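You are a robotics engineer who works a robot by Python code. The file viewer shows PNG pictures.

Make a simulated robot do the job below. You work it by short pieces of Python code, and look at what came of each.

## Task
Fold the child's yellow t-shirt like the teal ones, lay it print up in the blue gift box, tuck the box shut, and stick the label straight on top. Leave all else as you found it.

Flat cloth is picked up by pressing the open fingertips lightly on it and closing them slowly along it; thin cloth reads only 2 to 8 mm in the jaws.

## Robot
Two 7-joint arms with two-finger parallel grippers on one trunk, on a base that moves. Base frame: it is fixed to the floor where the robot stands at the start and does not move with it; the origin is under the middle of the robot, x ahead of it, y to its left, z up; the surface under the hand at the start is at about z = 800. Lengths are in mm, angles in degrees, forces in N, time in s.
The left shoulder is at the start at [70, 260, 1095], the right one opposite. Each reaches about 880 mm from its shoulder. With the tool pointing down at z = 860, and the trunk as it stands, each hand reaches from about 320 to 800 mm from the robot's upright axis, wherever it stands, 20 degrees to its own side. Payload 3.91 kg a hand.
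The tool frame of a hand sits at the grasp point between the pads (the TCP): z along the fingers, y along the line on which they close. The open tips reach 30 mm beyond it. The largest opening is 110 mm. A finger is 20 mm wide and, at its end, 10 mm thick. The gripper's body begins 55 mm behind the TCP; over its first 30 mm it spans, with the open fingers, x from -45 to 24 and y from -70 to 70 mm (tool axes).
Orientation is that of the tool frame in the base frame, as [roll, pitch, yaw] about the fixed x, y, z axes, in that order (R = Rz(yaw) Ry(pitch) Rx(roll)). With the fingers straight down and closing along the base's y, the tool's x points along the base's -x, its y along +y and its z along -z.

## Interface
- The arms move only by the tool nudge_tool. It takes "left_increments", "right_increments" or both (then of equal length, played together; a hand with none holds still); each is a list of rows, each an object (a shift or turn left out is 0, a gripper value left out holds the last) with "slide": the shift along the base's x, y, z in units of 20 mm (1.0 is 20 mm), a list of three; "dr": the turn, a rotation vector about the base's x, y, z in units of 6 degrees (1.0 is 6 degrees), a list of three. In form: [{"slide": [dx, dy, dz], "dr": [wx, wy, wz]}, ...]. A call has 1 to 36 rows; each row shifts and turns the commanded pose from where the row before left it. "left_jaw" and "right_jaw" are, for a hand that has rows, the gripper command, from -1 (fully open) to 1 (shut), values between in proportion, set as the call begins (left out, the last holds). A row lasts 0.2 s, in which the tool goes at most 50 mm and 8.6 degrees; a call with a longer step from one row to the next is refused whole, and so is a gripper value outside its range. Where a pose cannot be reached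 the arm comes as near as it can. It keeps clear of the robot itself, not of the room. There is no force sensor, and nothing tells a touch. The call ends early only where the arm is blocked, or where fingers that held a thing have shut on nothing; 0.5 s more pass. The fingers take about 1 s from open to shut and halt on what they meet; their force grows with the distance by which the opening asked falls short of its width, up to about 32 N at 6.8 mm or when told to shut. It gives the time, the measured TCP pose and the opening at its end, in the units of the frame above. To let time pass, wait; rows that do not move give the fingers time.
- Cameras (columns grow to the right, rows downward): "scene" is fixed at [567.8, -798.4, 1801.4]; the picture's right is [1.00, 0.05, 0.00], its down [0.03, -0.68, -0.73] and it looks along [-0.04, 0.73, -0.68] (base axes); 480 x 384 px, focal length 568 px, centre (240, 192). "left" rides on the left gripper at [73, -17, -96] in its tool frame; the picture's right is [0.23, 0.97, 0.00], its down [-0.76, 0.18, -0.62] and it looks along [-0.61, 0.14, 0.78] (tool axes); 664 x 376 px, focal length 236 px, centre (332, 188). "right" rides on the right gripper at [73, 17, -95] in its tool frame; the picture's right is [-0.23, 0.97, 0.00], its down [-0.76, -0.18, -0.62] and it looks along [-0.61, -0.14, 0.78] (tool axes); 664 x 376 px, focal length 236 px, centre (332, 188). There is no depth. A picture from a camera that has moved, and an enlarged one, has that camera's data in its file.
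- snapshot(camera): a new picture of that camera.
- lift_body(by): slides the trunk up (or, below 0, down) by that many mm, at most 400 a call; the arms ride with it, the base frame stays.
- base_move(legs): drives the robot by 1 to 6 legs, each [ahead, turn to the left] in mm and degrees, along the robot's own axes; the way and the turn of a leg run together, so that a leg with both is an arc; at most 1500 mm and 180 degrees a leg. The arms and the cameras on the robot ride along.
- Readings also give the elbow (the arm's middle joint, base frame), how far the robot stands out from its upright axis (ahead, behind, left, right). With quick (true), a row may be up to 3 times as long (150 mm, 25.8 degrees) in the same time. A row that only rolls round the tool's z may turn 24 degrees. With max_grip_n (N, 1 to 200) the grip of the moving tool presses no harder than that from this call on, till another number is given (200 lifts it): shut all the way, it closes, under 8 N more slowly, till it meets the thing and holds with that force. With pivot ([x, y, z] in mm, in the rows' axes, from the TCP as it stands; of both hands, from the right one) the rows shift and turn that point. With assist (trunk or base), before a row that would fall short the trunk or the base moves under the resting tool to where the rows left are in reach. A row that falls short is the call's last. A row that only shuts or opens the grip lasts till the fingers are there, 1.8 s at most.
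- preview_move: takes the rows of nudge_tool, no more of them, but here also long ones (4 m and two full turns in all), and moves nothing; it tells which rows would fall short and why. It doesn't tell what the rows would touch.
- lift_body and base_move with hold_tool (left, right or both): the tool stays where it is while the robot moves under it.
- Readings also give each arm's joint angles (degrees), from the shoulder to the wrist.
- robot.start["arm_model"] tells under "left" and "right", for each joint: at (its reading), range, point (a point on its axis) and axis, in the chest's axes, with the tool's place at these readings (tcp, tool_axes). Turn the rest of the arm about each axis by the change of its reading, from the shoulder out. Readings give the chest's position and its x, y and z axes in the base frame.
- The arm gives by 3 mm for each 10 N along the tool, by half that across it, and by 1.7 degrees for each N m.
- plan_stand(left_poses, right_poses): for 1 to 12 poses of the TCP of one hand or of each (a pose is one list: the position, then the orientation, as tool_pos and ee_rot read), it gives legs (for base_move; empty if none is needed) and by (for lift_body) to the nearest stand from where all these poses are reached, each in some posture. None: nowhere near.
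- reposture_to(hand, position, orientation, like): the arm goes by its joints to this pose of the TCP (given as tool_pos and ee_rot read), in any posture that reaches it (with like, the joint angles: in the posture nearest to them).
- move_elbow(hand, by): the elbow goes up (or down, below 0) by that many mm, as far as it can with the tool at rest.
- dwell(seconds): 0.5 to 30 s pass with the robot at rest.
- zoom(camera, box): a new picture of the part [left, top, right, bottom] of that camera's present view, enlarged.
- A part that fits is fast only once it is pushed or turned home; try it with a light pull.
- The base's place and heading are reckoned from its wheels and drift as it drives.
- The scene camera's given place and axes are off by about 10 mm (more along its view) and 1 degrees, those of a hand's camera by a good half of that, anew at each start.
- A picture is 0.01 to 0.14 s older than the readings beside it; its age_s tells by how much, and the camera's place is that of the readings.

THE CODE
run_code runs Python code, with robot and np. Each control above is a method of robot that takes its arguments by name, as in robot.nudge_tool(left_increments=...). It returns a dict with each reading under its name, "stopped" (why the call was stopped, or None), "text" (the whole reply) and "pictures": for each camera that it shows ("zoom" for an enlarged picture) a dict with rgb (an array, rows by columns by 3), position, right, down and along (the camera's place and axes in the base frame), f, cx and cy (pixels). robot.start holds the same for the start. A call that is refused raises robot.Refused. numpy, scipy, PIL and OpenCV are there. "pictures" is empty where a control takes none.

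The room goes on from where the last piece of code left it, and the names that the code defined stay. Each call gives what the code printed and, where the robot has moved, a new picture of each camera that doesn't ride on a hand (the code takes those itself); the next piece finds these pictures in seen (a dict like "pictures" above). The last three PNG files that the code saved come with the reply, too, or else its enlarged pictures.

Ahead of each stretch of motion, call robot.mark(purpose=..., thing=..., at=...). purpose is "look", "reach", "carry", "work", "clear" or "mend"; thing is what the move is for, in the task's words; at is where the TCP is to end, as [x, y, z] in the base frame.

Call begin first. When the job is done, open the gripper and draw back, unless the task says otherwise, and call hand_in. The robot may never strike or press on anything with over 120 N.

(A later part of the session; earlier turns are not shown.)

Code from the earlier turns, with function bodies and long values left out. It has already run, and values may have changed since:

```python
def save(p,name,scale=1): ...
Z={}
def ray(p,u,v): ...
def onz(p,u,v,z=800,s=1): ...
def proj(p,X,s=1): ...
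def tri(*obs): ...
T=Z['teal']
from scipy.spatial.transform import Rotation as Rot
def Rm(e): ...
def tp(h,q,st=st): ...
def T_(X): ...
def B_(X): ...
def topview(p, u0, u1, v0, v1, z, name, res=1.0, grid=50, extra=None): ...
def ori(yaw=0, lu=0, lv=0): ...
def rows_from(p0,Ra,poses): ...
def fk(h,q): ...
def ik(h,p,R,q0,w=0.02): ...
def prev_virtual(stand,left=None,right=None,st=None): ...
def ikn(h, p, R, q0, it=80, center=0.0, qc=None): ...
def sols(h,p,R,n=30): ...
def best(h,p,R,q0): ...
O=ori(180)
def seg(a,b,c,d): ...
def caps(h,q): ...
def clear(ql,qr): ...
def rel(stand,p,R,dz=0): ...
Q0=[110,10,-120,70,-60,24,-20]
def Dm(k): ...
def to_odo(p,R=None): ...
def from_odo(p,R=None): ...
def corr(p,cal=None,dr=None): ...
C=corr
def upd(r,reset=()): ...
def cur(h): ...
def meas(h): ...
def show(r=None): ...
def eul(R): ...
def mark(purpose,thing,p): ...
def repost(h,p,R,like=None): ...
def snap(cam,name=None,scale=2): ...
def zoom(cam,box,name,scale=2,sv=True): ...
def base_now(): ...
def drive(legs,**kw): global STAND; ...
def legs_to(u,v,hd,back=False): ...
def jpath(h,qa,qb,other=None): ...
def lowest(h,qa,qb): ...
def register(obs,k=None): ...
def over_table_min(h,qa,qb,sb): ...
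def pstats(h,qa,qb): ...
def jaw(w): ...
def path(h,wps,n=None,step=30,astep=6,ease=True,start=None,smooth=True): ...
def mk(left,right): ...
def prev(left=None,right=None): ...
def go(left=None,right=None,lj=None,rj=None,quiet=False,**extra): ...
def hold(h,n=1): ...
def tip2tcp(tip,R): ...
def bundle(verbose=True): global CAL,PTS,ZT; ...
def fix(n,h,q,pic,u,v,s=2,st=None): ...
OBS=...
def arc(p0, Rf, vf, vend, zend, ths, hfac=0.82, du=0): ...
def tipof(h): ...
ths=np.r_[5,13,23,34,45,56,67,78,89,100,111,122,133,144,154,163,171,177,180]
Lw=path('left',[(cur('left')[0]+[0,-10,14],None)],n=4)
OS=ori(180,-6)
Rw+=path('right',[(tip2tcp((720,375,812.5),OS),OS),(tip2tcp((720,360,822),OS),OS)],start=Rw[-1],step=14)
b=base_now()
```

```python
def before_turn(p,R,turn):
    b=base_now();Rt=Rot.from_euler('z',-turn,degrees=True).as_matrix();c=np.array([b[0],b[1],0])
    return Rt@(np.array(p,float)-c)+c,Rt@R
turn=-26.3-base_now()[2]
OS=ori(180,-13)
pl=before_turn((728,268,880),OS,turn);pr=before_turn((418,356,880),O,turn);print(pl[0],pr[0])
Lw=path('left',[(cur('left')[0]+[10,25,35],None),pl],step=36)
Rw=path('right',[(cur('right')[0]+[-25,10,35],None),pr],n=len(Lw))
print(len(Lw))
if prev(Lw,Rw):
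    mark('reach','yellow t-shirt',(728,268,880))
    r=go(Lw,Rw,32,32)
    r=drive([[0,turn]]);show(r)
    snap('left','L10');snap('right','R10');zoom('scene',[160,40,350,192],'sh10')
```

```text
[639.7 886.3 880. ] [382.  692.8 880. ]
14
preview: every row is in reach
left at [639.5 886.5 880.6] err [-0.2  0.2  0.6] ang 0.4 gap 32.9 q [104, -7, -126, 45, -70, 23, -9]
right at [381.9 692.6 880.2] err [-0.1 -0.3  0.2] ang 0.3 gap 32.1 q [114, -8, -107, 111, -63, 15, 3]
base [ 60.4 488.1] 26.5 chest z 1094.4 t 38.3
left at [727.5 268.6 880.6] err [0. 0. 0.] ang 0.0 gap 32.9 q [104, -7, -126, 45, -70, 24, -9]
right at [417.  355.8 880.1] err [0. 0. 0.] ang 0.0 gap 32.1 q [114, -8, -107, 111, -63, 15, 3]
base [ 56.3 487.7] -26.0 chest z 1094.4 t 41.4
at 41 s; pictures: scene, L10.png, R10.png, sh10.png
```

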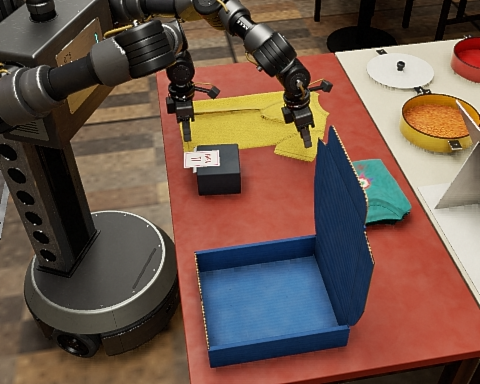

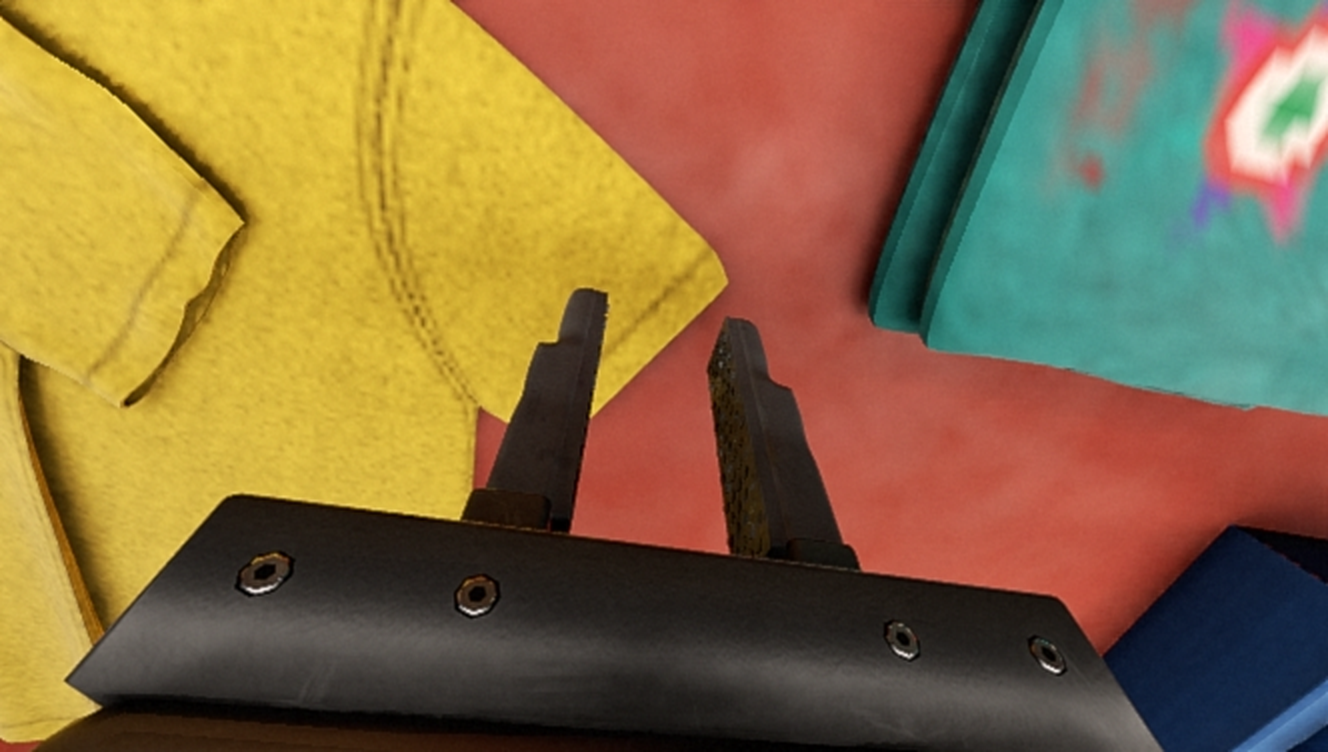

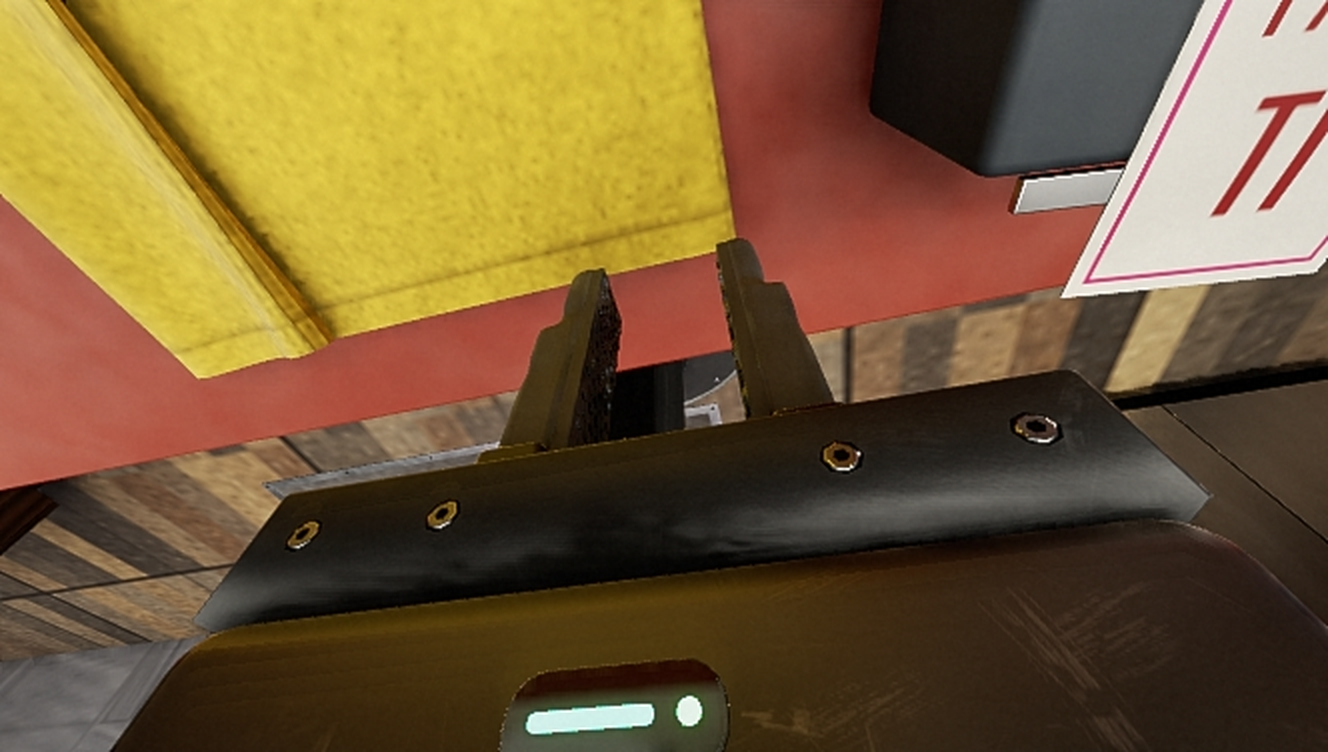

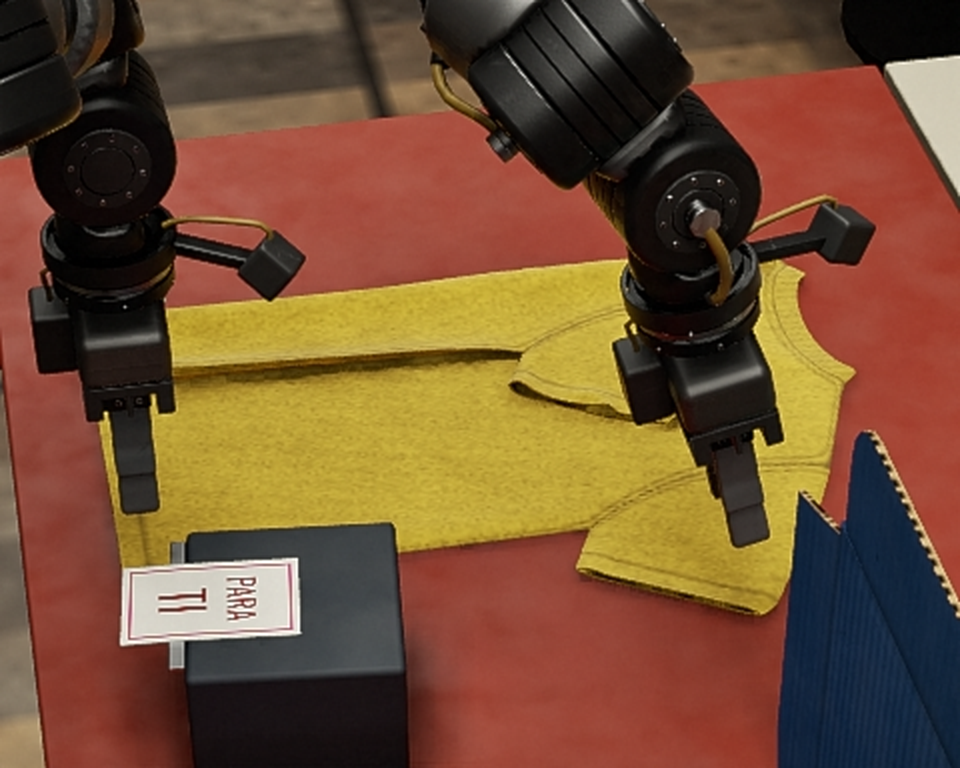

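```python
L10,R10=Z['L10'],Z['R10']
fix('ls10','left',(0,23.4,30),Z['sh10'],751,545);fix('rs10','right',(0,23,30),Z['sh10'],140,511)
OBS+=[('lab1',R10,1061,297,2),('lab1',Z['Llabel'],453,98,1.5),('lab1',Z['disp1'],147,208,2),('lab',Z['disp1'],141,386,2),
      ('plL',R10,1016,212,2),('plL',Z['Llabel'],567,204,1.5),('plL',Z['disp1'],260,146,2),
      ('tipR',L10,728,281,2),('tipR',Z['sh10'],764,613,2),('armR2',L10,478,405,2),('armR2',Z['sh10'],590,527,2),
      ('cuffL',L10,122,403,2),('cuffL',Z['sh10'],511,384,2)]
bundle();show()
for uv in [(728,281),(716,251),(457,1),(245,222),(478,405)]: print('L',uv,T_(onz(C(L10),*uv,805,2)))
for uv in [(733,235),(701,1),(330,343),(199,378),(1,195),(1,488),(1061,284)]: print('R',uv,T_(onz(C(R10),*uv,804,2)))
for z in (820,830): print('teal',z,[T_(onz(C(L10),*uv,z,2))[:2] for uv in [(927,346),(1327,414),(1040,1),(1296,105)]],[T_(onz(C(T),u,v,z,2))[:2] for u,v in [(445,147),(560,310),(684,525),(305,335)]])
print('print centre',T_(tri((C(L10),1296,105,2),(C(T),305,335,2))[0]),'purple',T_(tri((C(L10),1210,205,2),(C(T),385,300,2))[0]))
```

```text
cost 32.29749400740185 zt 799.6715613653001 +- 1.1728846629773226 {1: [-4.51, 3.52, 0.52], 2: [-10.95, 5.99, 0.0]}
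scene [0.4, -9.85, -3.82, -0.37, -1.26, 0.42]
left [1.2, -8.7, 3.14, -0.49, -0.12, 0.11]
right [-1.15, 6.52, 0.45, -0.49, -0.01, -0.04]
lfa left [3.5 0.1]; rfa right [-0.3 -1.2]; rfc right [-1.5 -1.8]; rfd right [-1.5 -0.5]; rtip scene [ 0.  -1.7]; armL left [ 2.9 -1.3]; l3b left [-2.4 -0.6]; l3c left [-3.   0.6]; r3a right [1.9 1. ]; r3b right [2.4 2.4]; r3c right [0.7 1.6]; hemL right [-1.4 -0.4]; hemL left [-1.4 -1.2]; slvL1 right [-0.4  1.2]; 
{'armL': array([665.1, 664.2, 802.1]), 'armR': array([665.2, 329. , 803. ]), 'armR2': array([665.5, 328.1, 804.2]), 'bff': array([392. , -78.4, 865.5]), 'bnf': array([ 391.5, -326.4,  864.6]), 'cuffL': array([645.5, 460.6, 812. ]), 'hemL': array([403.1, 658.6, 804. ]), 'hemR': array([403.4, 330.8, 802.6]), 'lab': array([395. , 195.7, 874.5]), 'lab1': array([401.9, 255.7, 873.9]), 'plL': array([428.5, 272.3, 874. ]), 's1': array([ 458.4, -146.4,  802.7]), 's2': array([ 407.6, -155.2,  802.4]), 's3': array([ 454.1, -188.8,  802.7]), 's4': array([ 575.9, -188.6,  802.8]), 's5': array([ 596.1, -117.4,  802.8]), 'slvL1': array([649.1, 699.8, 804.3]), 'slvR1': array([650.6, 293.2, 805.3]), 'slvR2': array([741.1, 236.8, 805.2]), 'tc': array([349.2, 791.5, 799.1]), 'tipR': array([741.1, 237.3, 805.7]), 'tipa': array([740.4, 756.1, 804.9])}
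left at [725.1 265.1 880.6] err [0. 0. 0.] ang 0.0 gap 32.9 q [104, -7, -126, 45, -70, 24, -9]
right at [415.3 354.7 880.1] err [0. 0. 0.] ang 0.0 gap 32.1 q [114, -8, -107, 111, -63, 15, 3]
base [ 55.7 489.5] -26.5 chest z 1094.4 t 41.4
L (728, 281) [740.9 237.1 805. ]
L (716, 251) [751.  244.8 805. ]
L (457, 1) [805.7 340.7 805. ]
L (245, 222) [725.7 409.7 805. ]
L (478, 405) [666.6 327.5 805. ]
R (733, 235) [407.8 331.3 804. ]
R (701, 1) [480.2 330.2 804. ]
R (330, 343) [400.2 516.3 804. ]
R (199, 378) [397.2 591.1 804. ]
R (1, 195) [485.6 589.4 804. ]
R (1, 488) [355.2 775.2 804. ]
R (1061, 284) [355.1 202.4 804. ]
teal 820 [array([735.8, 157.4]), array([742.3, -35.9]), array([841.6, 175.4]), array([837.5,  77.5])] [array([920.5, 195.1]), array([929.4, 107. ]), array([931.4,   2.8]), array([841.8, 110.9])]
teal 830 [array([738.6, 164.9]), array([744.6, -16.5]), array([838. , 181.8]), array([834. ,  89.9])] [array([915. , 184.1]), array([923.8,  96.8]), array([925.8,  -6.3]), array([837.1, 100.7])]
print centre [833.6  95.3 834.8] purple [830.6  94.5 842.2]
at 41 s; pictures: none, as the robot has not moved
```

```python
Rw=path('right',[((418,351.5,845),O),((418,351.5,830),O)],n=6)
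Lw=path('left',[(tip2tcp((744,261,816),OS),OS),(tip2tcp((744,261,802.2),OS),OS)],n=6)
if prev(Lw,Rw):
    mark('reach','yellow t-shirt',Lw[-1][0])
    r=go(Lw,Rw)
    snap('left','L11',1.5);snap('right','R11',1.5)
    ok=all(0.8<(meas(h)[0]-cur(h)[0])[2]<4 for h in('left','right'))
    if ok:
        mark('work','yellow t-shirt',Lw[-1][0]+[0,13,0])
        d=np.array([0,13,0.3])
        Lw=path('left',[(cur('left')[0]+d,None)],n=5);Rw=path('right',[(cur('right')[0]+d,None)],n=5)
        r=go(Lw+Lw[-1:]*2,Rw,0,0,max_grip_n=7)
        snap('left','L12',1.5);snap('right','R12',1.5);zoom('scene',[160,40,350,192],'sh12')
```

```text
preview: every row is in reach
left at [736.8 261.4 833.6] err [-0.5  0.4  2.2] ang 0.2 gap 30.0 q [98, -9, -130, 37, -66, 24, -11]
right at [417.9 351.9 832.1] err [-0.1  0.4  2.1] ang 0.1 gap 31.9 q [109, -9, -111, 110, -62, 10, 1]
base [ 55.7 489.5] -26.5 chest z 1094.5 t 43.3
left at [737.4 274.5 833.8] err [0.2 0.5 2.1] ang 0.4 gap 2.3 q [99, -6, -127, 44, -66, 20, -9]
right at [417.9 365.3 832.2] err [-0.1  0.8  1.9] ang 0.3 gap 4.4 q [108, -11, -110, 108, -62, 10, 2]
base [ 55.6 489.5] -26.5 chest z 1094.4 t 45.3
at 45 s; pictures: scene, L12.png, R12.png, sh12.png
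```

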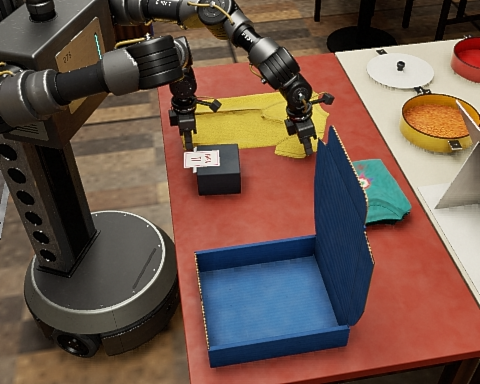

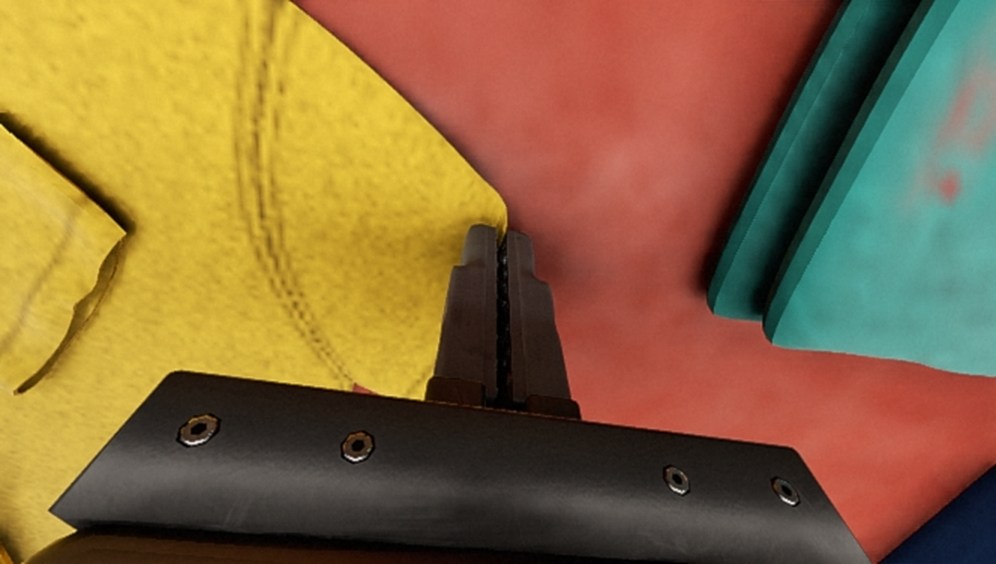

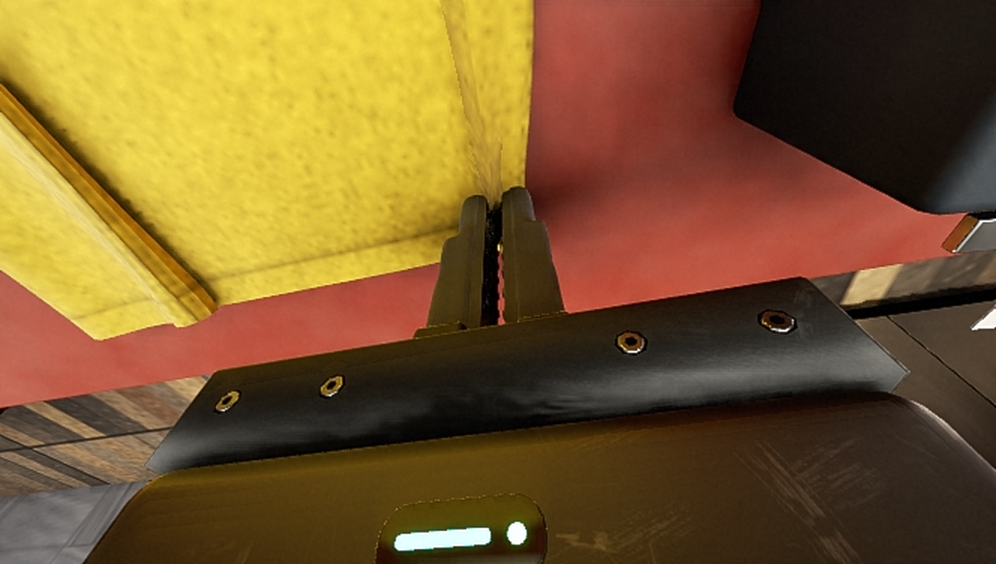

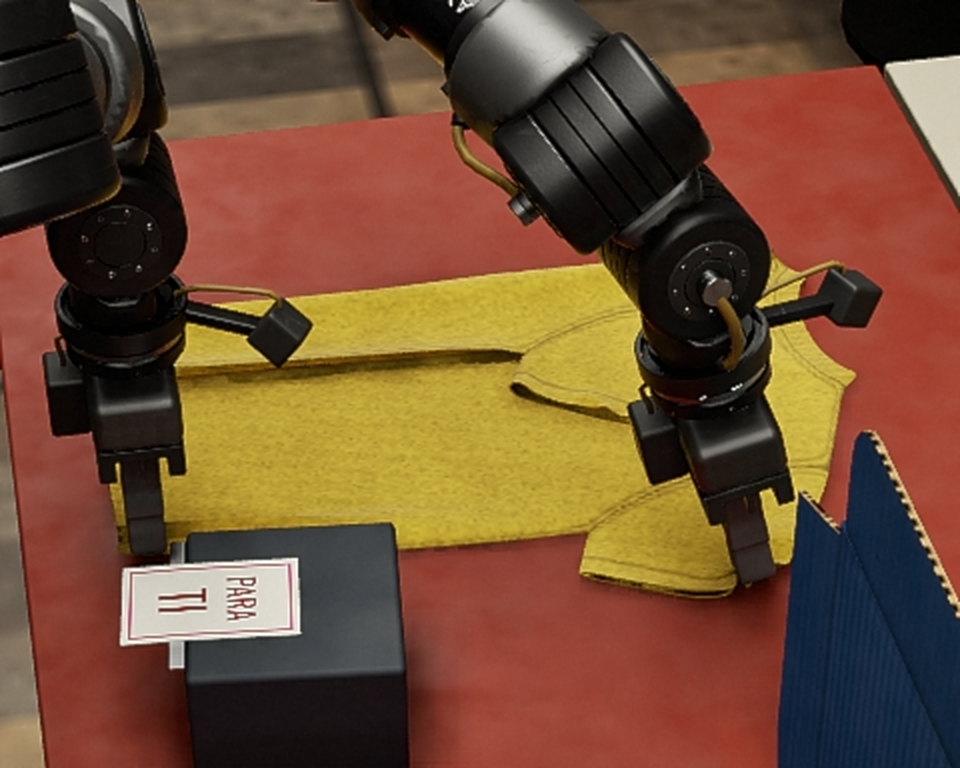

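```python
tL,tR=tipof('left'),tipof('right');print(tL,tR)
AR=arc(tR,lambda t:O,405,442,813,ths,.95);AL=arc(tL,lambda t:ori(180,-13+5*t),405,528,822,ths,.85)
if prev(AL,AR):
    mark('work','yellow t-shirt',AL[-1][0])
    r=go(AL,AR)
snap('left','L13',1.5);snap('right','R13',1.5);zoom('scene',[160,40,350,192],'sh13',sv=False);topview(Z['sh13'],330,950,180,800,808,'top',0.65);
```

```text
[744.3 274.4 804.6] [417.9 365.4 802.2]
preview: every row is in reach
left at [740.7 528.4 851.7] err [ 0.5  0.4 -0. ] ang 0.2 gap 2.9 q [111, 34, -125, 90, -66, 9, -9]
right at [418.3 442.3 843.6] err [0.4 0.3 0.6] ang 0.2 gap 4.9 q [110, -21, -107, 101, -63, 14, 7]
base [ 55.6 489.5] -26.5 chest z 1093.9 t 49.5
at 50 s; pictures: scene, L13.png, R13.png, top.png
```

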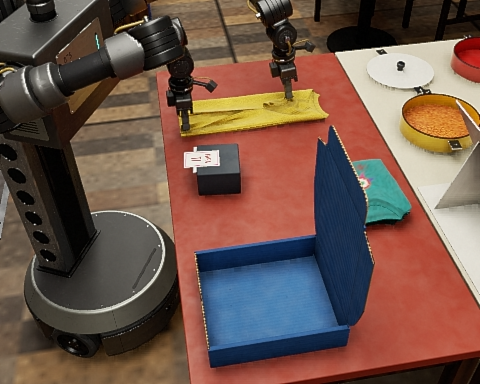

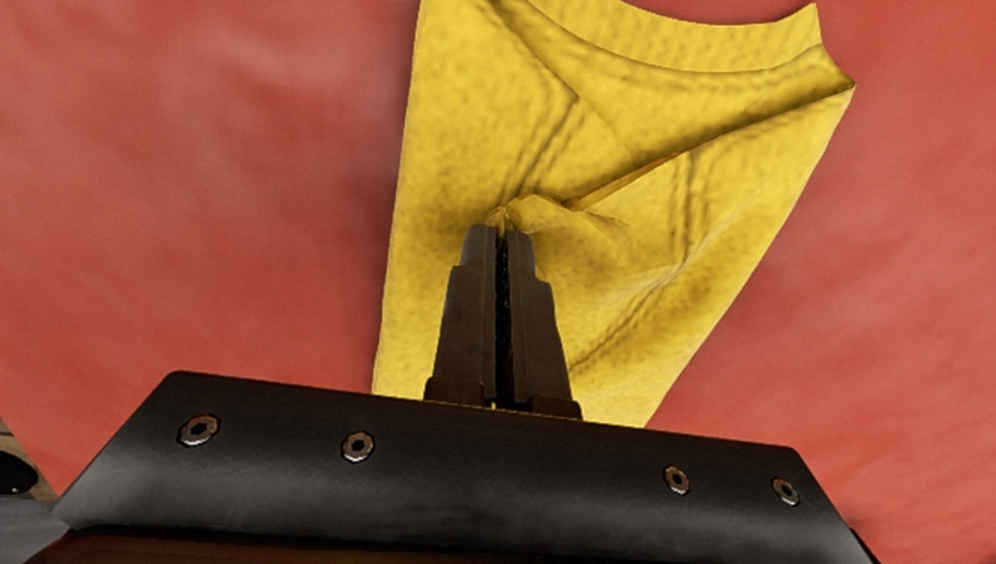

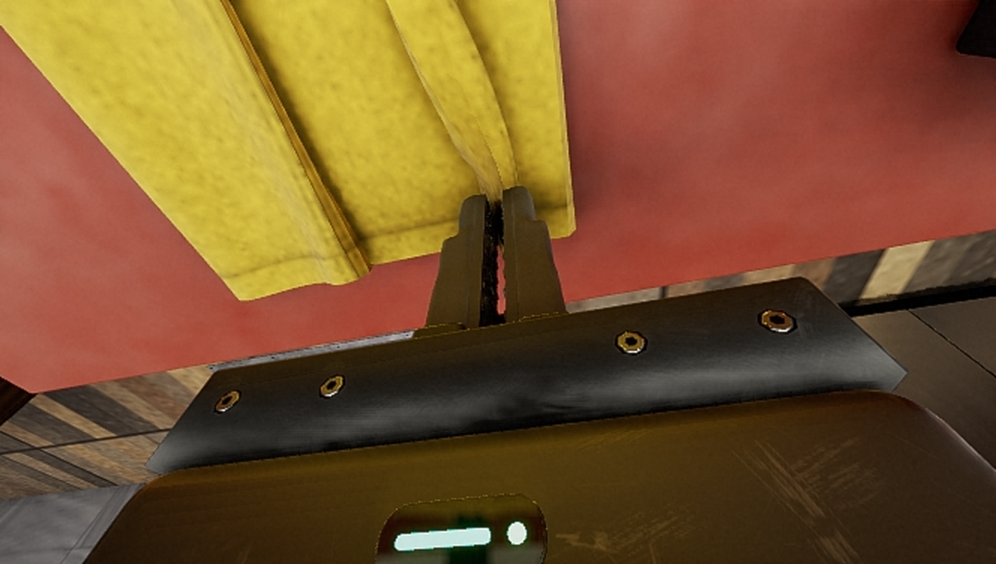

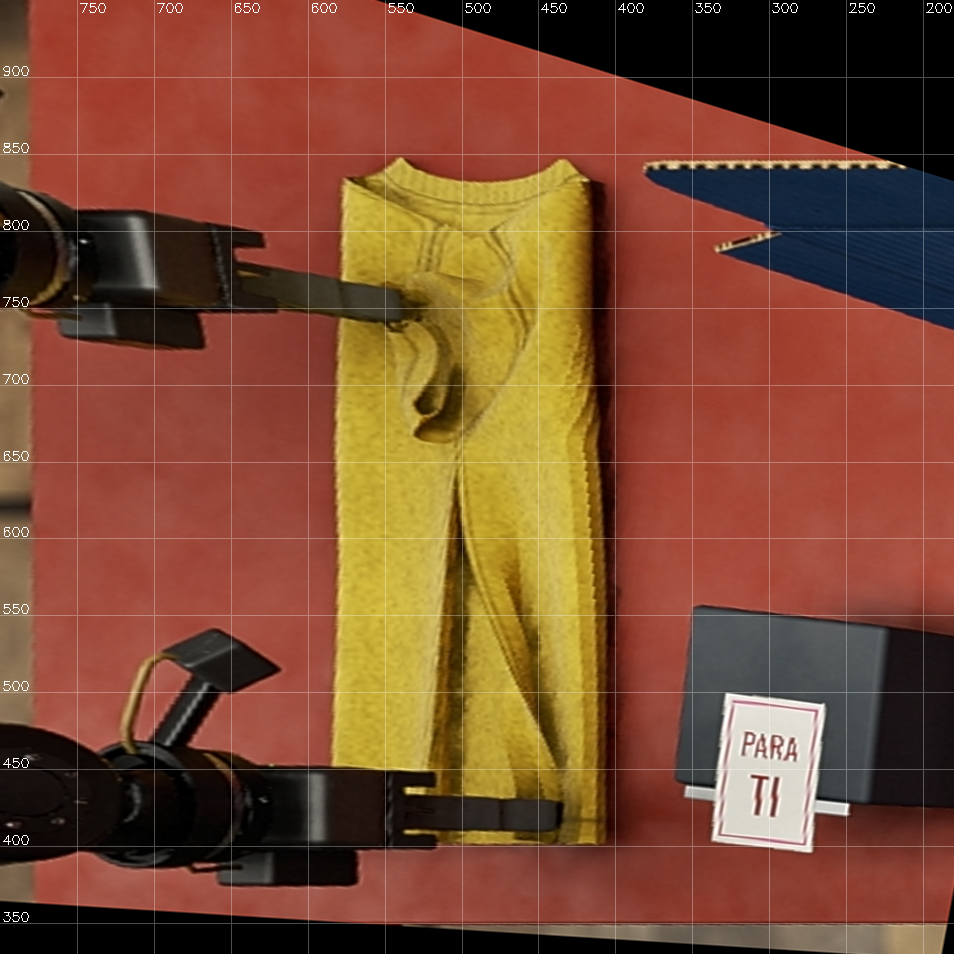

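```python
for z in (806,812,818):
  print(z,'L',[T_(onz(C(Z['L13']),*uv,z,1.5))[:2] for uv in [(856,85),(815,3),(790,210),(720,320),(645,427),(420,1),(372,395)]])
  print(z,'R',[T_(onz(C(Z['R13']),*uv,z,1.5))[:2] for uv in [(576,235),(556,1),(242,300),(1,27)]])
zoom('scene',[255,78,345,150],'cuff');zoom('left',[240,0,600,300],'Lsh');
```

```text
806 L [array([829.8, 411.2]), array([846.9, 442.2]), array([782.7, 404.4]), array([722.2, 402.2]), array([634. , 403.4]), array([818.4, 568. ]), array([631. , 575.1])]
806 R [array([397.4, 413.2]), array([481.9, 411.3]), array([397.8, 586.1]), array([515.6, 582.7])]
812 L [array([828.8, 416.7]), array([845.2, 446.4]), array([783.6, 410.2]), array([725.7, 408.1]), array([641.1, 409.2]), array([817.8, 567. ]), array([638.3, 573.8])]
812 R [array([401.3, 413.8]), array([482.1, 412. ]), array([401.7, 579.2]), array([514.4, 576. ])]
818 L [array([827.7, 422.2]), array([843.4, 450.6]), array([784.6, 416. ]), array([729.2, 414. ]), array([648.3, 415.1]), array([817.3, 566. ]), array([645.6, 572.4])]
818 R [array([405.2, 414.5]), array([482.3, 412.7]), array([405.5, 572.3]), array([513.1, 569.2])]
at 50 s; pictures: cuff.png, Lsh.png
```

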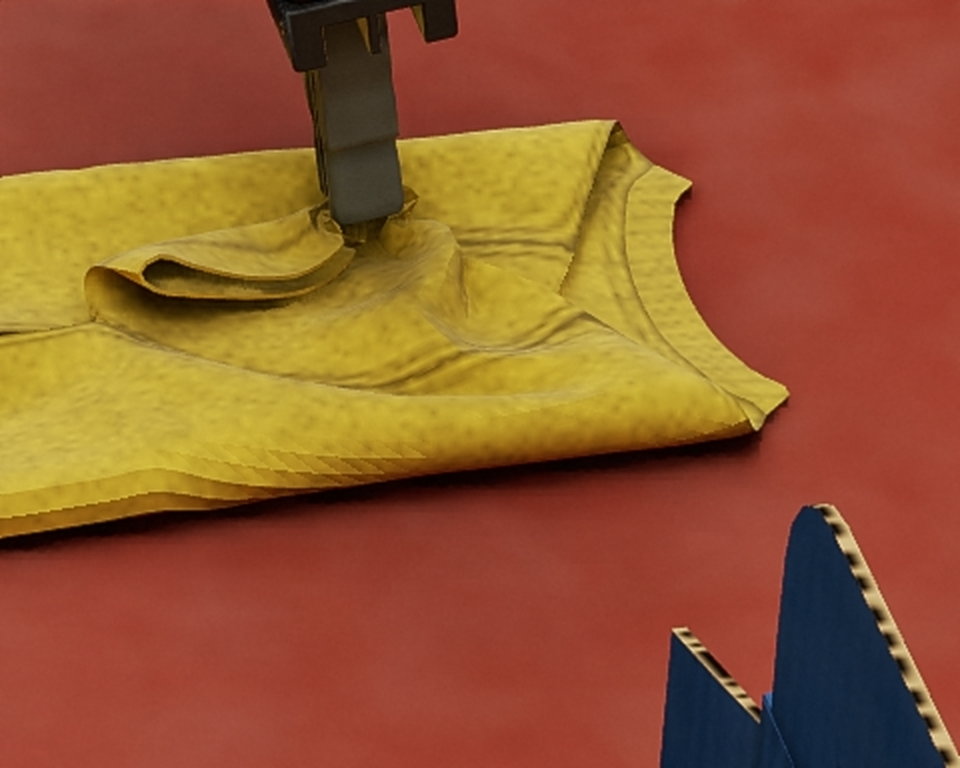

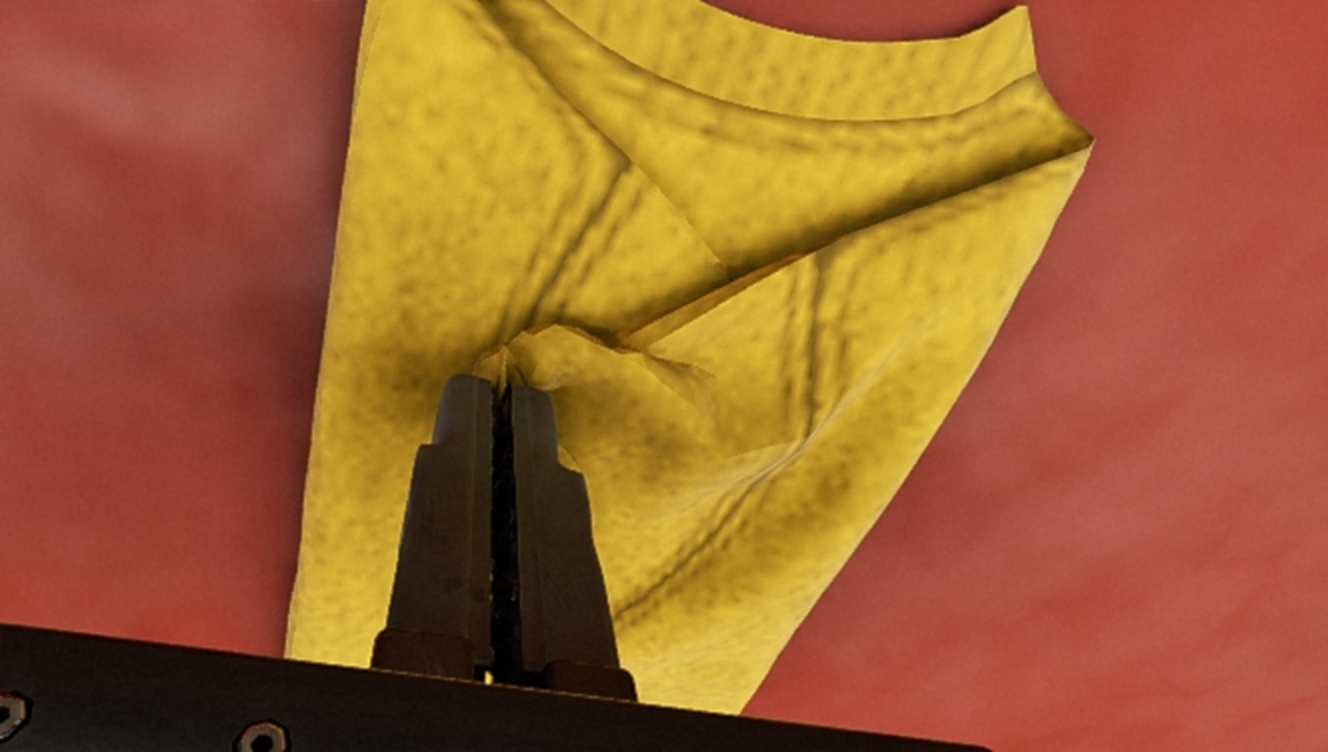

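```python
mark('clear','yellow t-shirt',cur('left')[0]+[0,8,14])
Lw=path('left',[(cur('left')[0]+[0,6,15],None)],n=4);Rw=path('right',[(cur('right')[0]+[0,6,14],None)],n=4)
prev(Lw,Rw)
r=go(Lw,Rw,64,64)
snap('left','L14',1.5);snap('right','R14',1.5);zoom('scene',[235,70,345,158],'cuff');
```

```text
preview: every row is in reach
left at [740.7 534.2 866.7] err [ 0.5  0.2 -0. ] ang 0.2 gap 64.2 q [112, 35, -125, 91, -67, 10, -10]
right at [418.1 448.3 856.8] err [ 0.1  0.3 -0.2] ang 0.1 gap 63.6 q [112, -22, -105, 101, -63, 16, 7]
base [ 55.6 489.5] -26.5 chest z 1093.9 t 51.0
at 51 s; pictures: scene, L14.png, R14.png, cuff.png
```

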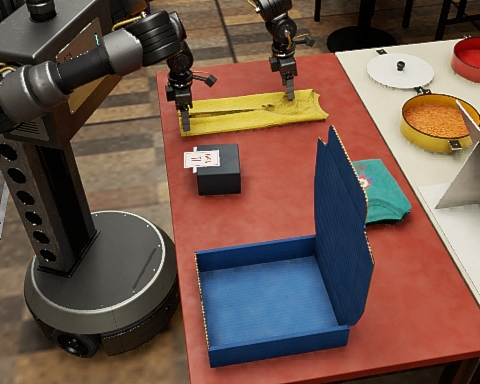

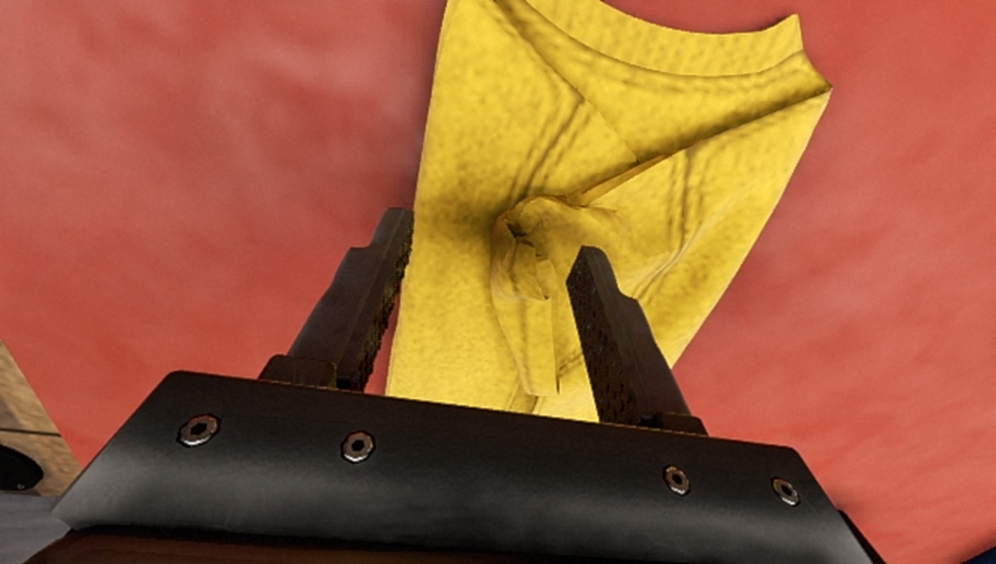

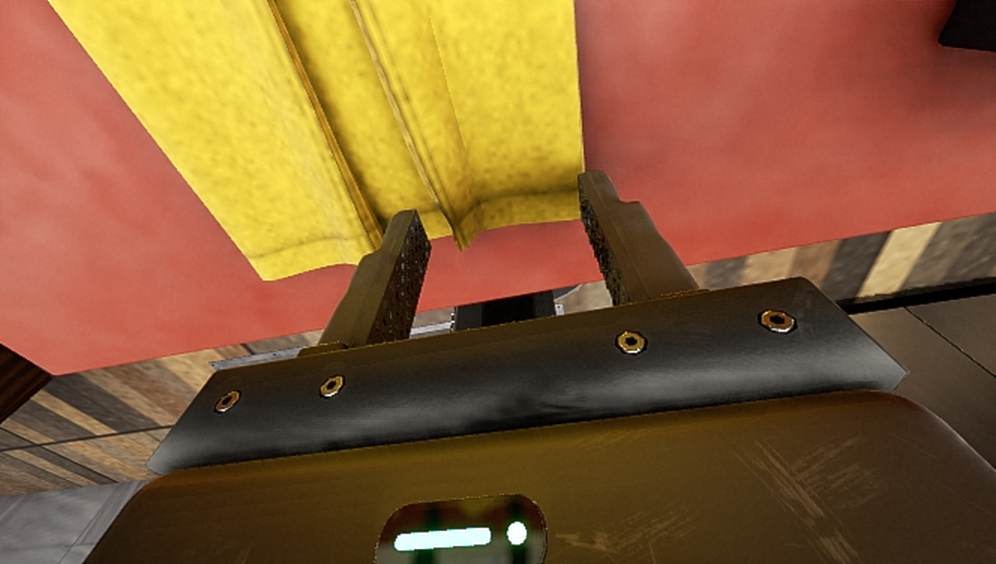

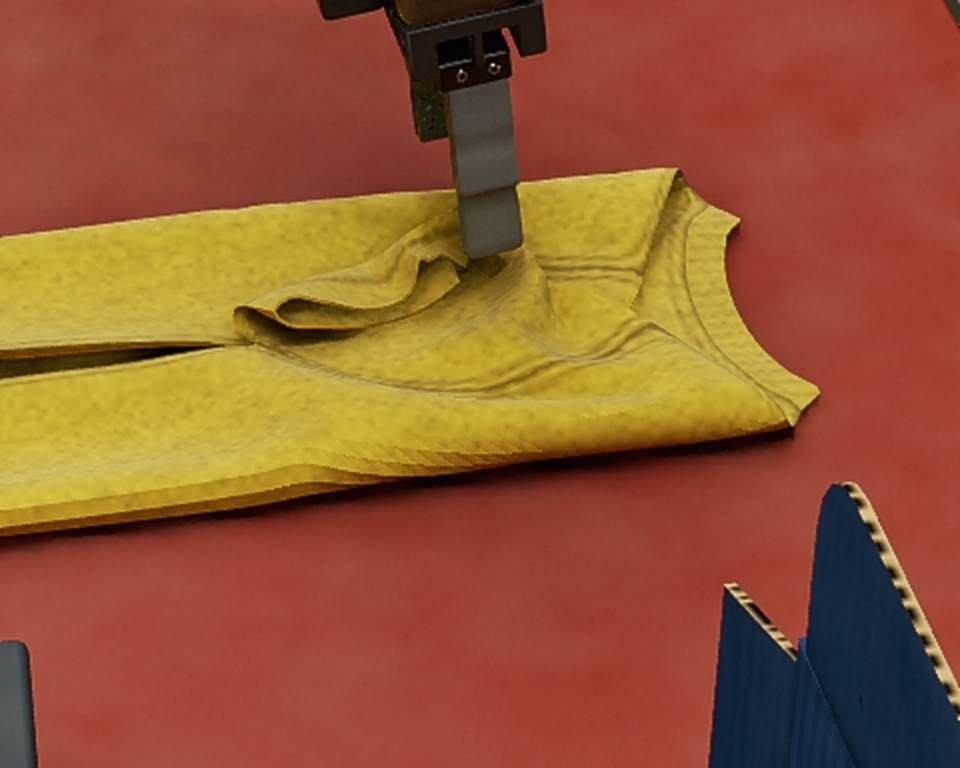

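```python
for a,b in [((557,392),(300,329)),((535,412),(246,343)),((549,297),(425,262)),((687,153),(640,318)),((832,88),(793,426)),((796,14),(820,391))]:
    X,res=tri((C(Z['L14']),*a,1.5),(C(Z['cuff']),*b,2));print(T_(X),res)
OS=ori(180,-6)
mark('work','yellow t-shirt',(716,612,855))
Lw=path('left',[(tip2tcp((724,517,833),OS),OS),(tip2tcp((719,518,819),OS),OS)],n=4)
Lw+=path('left',[(tip2tcp((719,596,817.5),OS),OS),(tip2tcp((719,610,828),OS),OS)],start=Lw[-1],step=14)
if prev(Lw,None): r=go(Lw,None)
snap('left','L15',1.5);zoom('scene',[235,70,345,158],'cuff');zoom('scene',[160,40,350,192],'sh15',sv=False);topview(Z['sh15'],330,950,280,700,812,'top',0.6);
```

```text
[669.9 478.6 830.1] [5.1 5.1]
[650.3 483.4 826. ] [7.6 7.6]
[723.4 503.  830.4] [0.1 0.1]
[793.  467.4 822.1] [1.7 1.7]
[830.2 414.1 808.8] [1.5 1.5]
[848.3 439.9 802.8] [0.8 0.8]
preview: every row is in reach
left at [715.4 610.9 857.3] err [-0.5  0.9 -0.5] ang 0.2 gap 64.2 q [115, 47, -127, 101, -68, 7, -12]
right at [418.1 448.3 856.6] err [ 0.1  0.3 -0.4] ang 0.1 gap 63.6 q [112, -22, -105, 101, -63, 16, 7]
base [ 55.6 489.5] -26.5 chest z 1093.8 t 53.9
at 54 s; pictures: scene, L15.png, cuff.png, top.png
```

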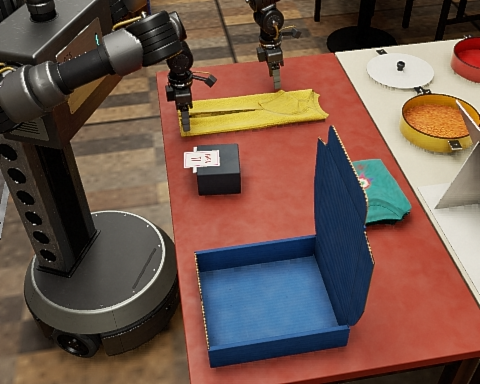

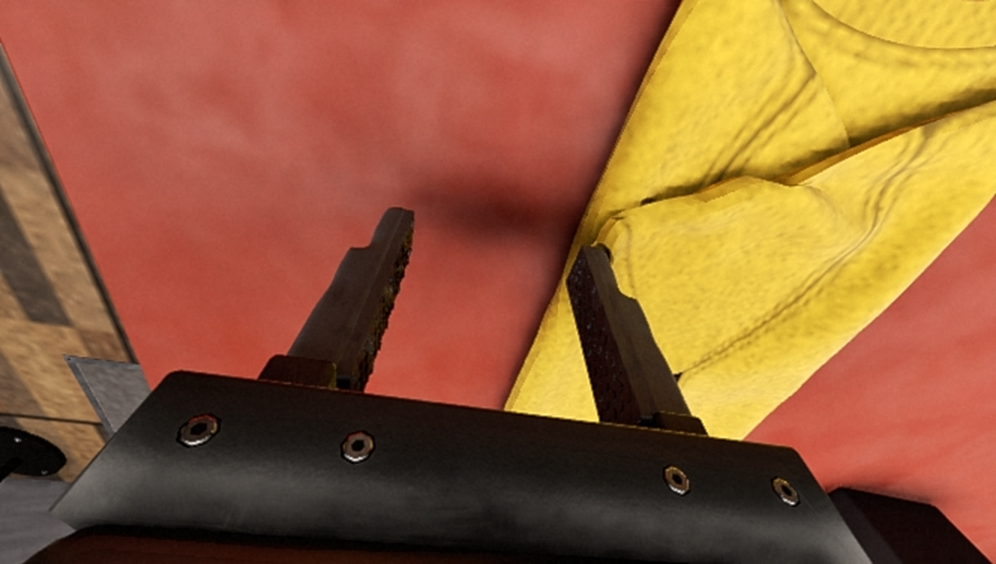

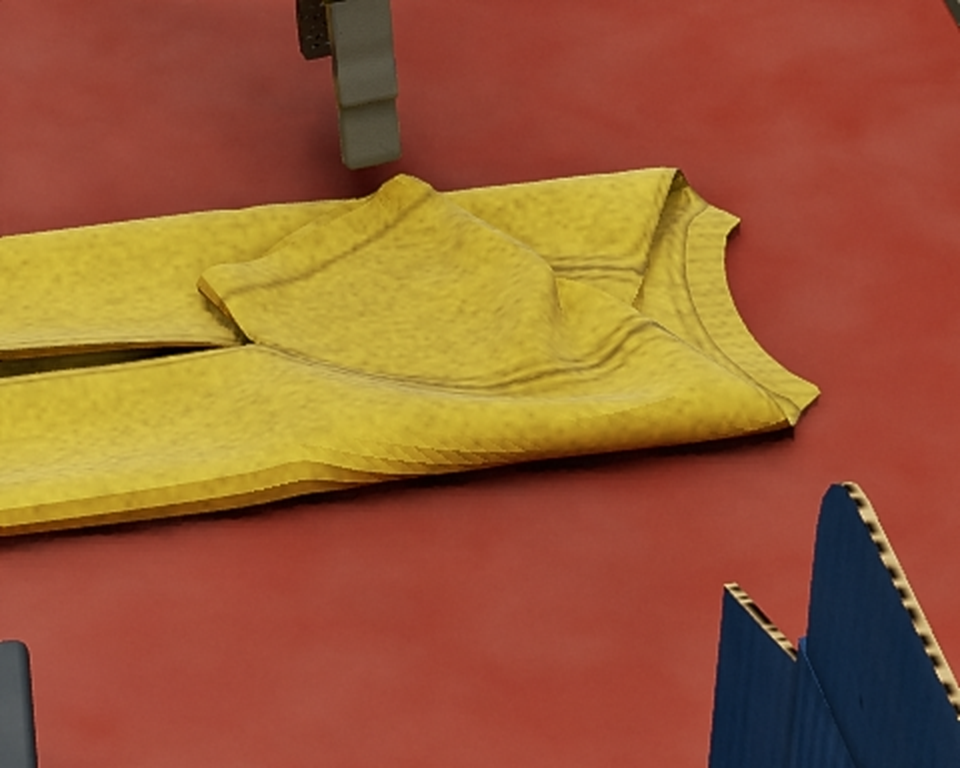

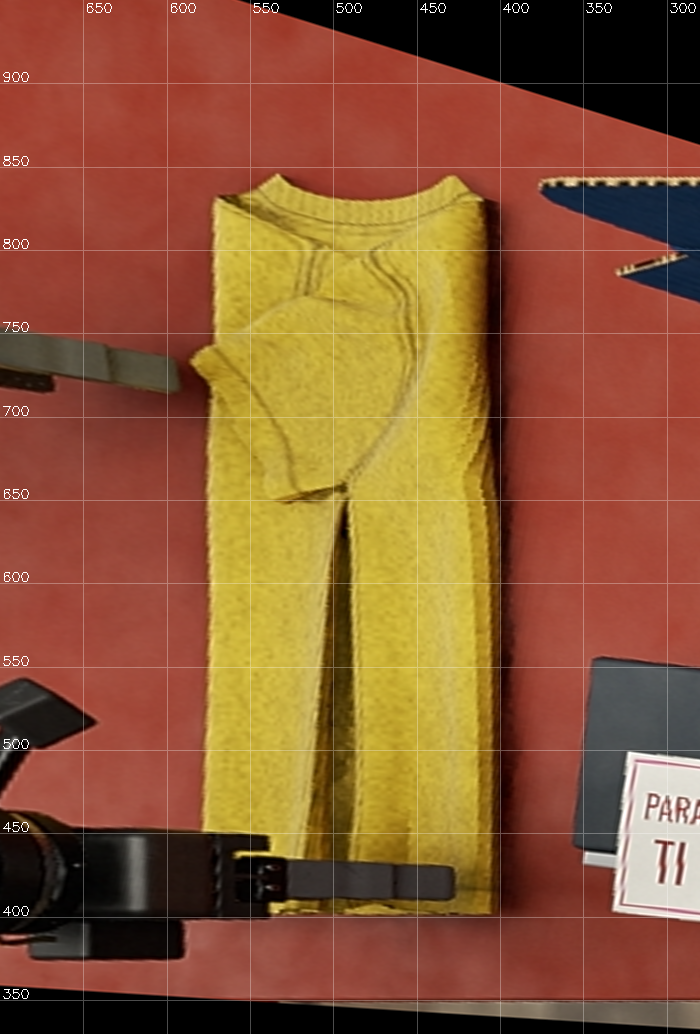

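```python
def ori2(h,lu,out=12):
    s=1 if h=='left' else -1
    return Rot.from_euler('y',lu,degrees=True).as_matrix()@ori(180+90*s,0,out*s)
Q1=[110,10,-120,70,-60,24,70]
for su in (110,130,150):
    ql,ml,el=best('left',*rel((su,490,0),tip2tcp((806,557,803),ori2('left',0)),ori2('left',0)),Q1);qr,mr,er=best('right',*rel((su,490,0),tip2tcp((806,426,803),ori2('right',0)),ori2('right',0)),Q1)
    print(su,ql.round(0),round(ml),round(el,1),qr.round(0),round(mr),round(er,1),'clear',round(clear(ql,qr)))
for su,u,z,lu in [(140,700,920,-15),(140,620,930,-22),(140,430,830,0),(140,430,830,-15),(0,480,900,-30),(0,425,830,-45),(0,380,850,-45),(-50,425,830,-45),(-50,380,850,-45),(0,630,805,0),(-50,630,805,0),(0,630,900,0)]:
    ql,ml,el=best('left',*rel((su,490,0),tip2tcp((u,557,z),ori2('left',lu)),ori2('left',lu)),Q1);qr,mr,er=best('right',*rel((su,490,0),tip2tcp((u,426,z),ori2('right',lu)),ori2('right',lu)),Q1)
    print(su,u,z,lu,ql.round(0),round(ml),round(el,1),'clear',round(clear(ql,qr)))
# lid geometry
Bz=C(Z['box'])
def onv(q,u,v,vv,s=2):
    o,d=ray(q,u/s,v/s);o=T_(o);d=T_(d);return o+d*(vv-o[1])/d[1]
print('lid near top corner',onv(Bz,690,333,-316),'far top corner',onv(Bz,580,97,-88),'hinge near',onv(Bz,641,601,-316))
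```

```text
110 [  96.   -8. -132.   30.  -59.   48.   51.] 15 0.0 [  96.   -8. -132.   30.  -59.   48.   52.] 15 0.0 clear 73
130 [  99.   -1. -125.   47.  -57.   38.   58.] 22 0.0 [  99.   -2. -126.   46.  -57.   38.   58.] 21 0.0 clear 73
150 [ 100.    3. -121.   56.  -58.   31.   61.] 26 0.0 [ 100.    2. -120.   56.  -59.   31.   61.] 25 0.0 clear 73
140 700 920 -15 [ 120.   16. -116.  105.  -53.    9.   90.] 31 0.0 clear 73
140 620 930 -22 [ 121.   18. -107.  127.  -62.   -5.  107.] 17 0.0 clear 73
140 430 830 0 [ 134.   -7. -141.  146.  -14.  -14.  125.] -2 0.3 clear 69
140 430 830 -15 [ 144.  -29. -148.  154.   -0.  -37.  131.] -10 0.0 clear -5
0 480 900 -30 [ 136.    2. -136.  133.  -33.  -21.  114.] 11 0.0 clear 73
0 425 830 -45 [  51.  -72. -259.  151. -108.  -86.  284.] -112 0.0 clear -119
0 380 850 -45 [ 147.  -61. -145.  154.  -42.  -62.  189.] -38 0.0 clear -100
-50 425 830 -45 [ 115.  -10. -134.  138.  -68.  -53.  144.] 6 0.0 clear 44
-50 380 850 -45 [ 123.  -28. -138.  149.  -75.  -53.  175.] -5 0.0 clear 5
0 630 805 0 [ 102.    7. -119.   68.  -56.   27.   67.] 28 0.0 clear 73
-50 630 805 0 [  99.   -2. -126.   44.  -57.   40.   57.] 21 0.0 clear 73
0 630 900 0 [ 113.    6. -121.   69.  -58.   36.   69.] 26 0.0 clear 73
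lid near top corner [ 663.5 -316.  1136.2] far top corner [ 662.8  -88.  1130.6] hinge near [ 665.2 -316.   864. ]
at 54 s; pictures: none, as the robot has not moved
```

```python
mark('reach','yellow t-shirt',tip2tcp((800,557,845),ori2('left',0)))
r=drive([[0,-base_now()[2]],[68,0]],hold_tool='both');show(r)
OL,OR=ori2('left',0),ori2('right',0)
Rw=path('right',[((455,435,890),ori(160)),(tip2tcp((795,424,850),OR),OR)],step=32)
Lw=path('left',[((735,600,890),ori(200)),(tip2tcp((795,559,850),OL),OL)],n=len(Rw))
print(len(Rw))
if prev(Lw,Rw):
    r=go(Lw,Rw,36,36)
    snap('left','L16');snap('right','R16');zoom('scene',[240,50,350,138],'sh16')
```

```text
left at [715.7 606.9 857.9] err [0. 0. 0.] ang 0.0 gap 64.2 q [108, 10, -118, 86, -65, 13, -14]
right at [416.9 446.9 857. ] err [0. 0. 0.] ang 0.0 gap 63.6 q [111, -3, -104, 138, -64, 3, 50]
base [121.8 491.3] -0.2 chest z 1095.0 t 60.0
17
preview: every row is in reach
left at [795.3 564.8 878.4] err [ 0.3 -0.4 -0.9] ang 0.1 gap 36.3 q [101, 0, -115, 45, -70, 34, 50]
right at [795.2 416.7 879.2] err [ 0.2 -1.1 -0.1] ang 0.1 gap 36.7 q [103, 0, -120, 49, -64, 37, 55]
base [121.7 491.2] -0.2 chest z 1095.2 t 63.8
at 64 s; pictures: scene, L16.png, R16.png, sh16.png
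```

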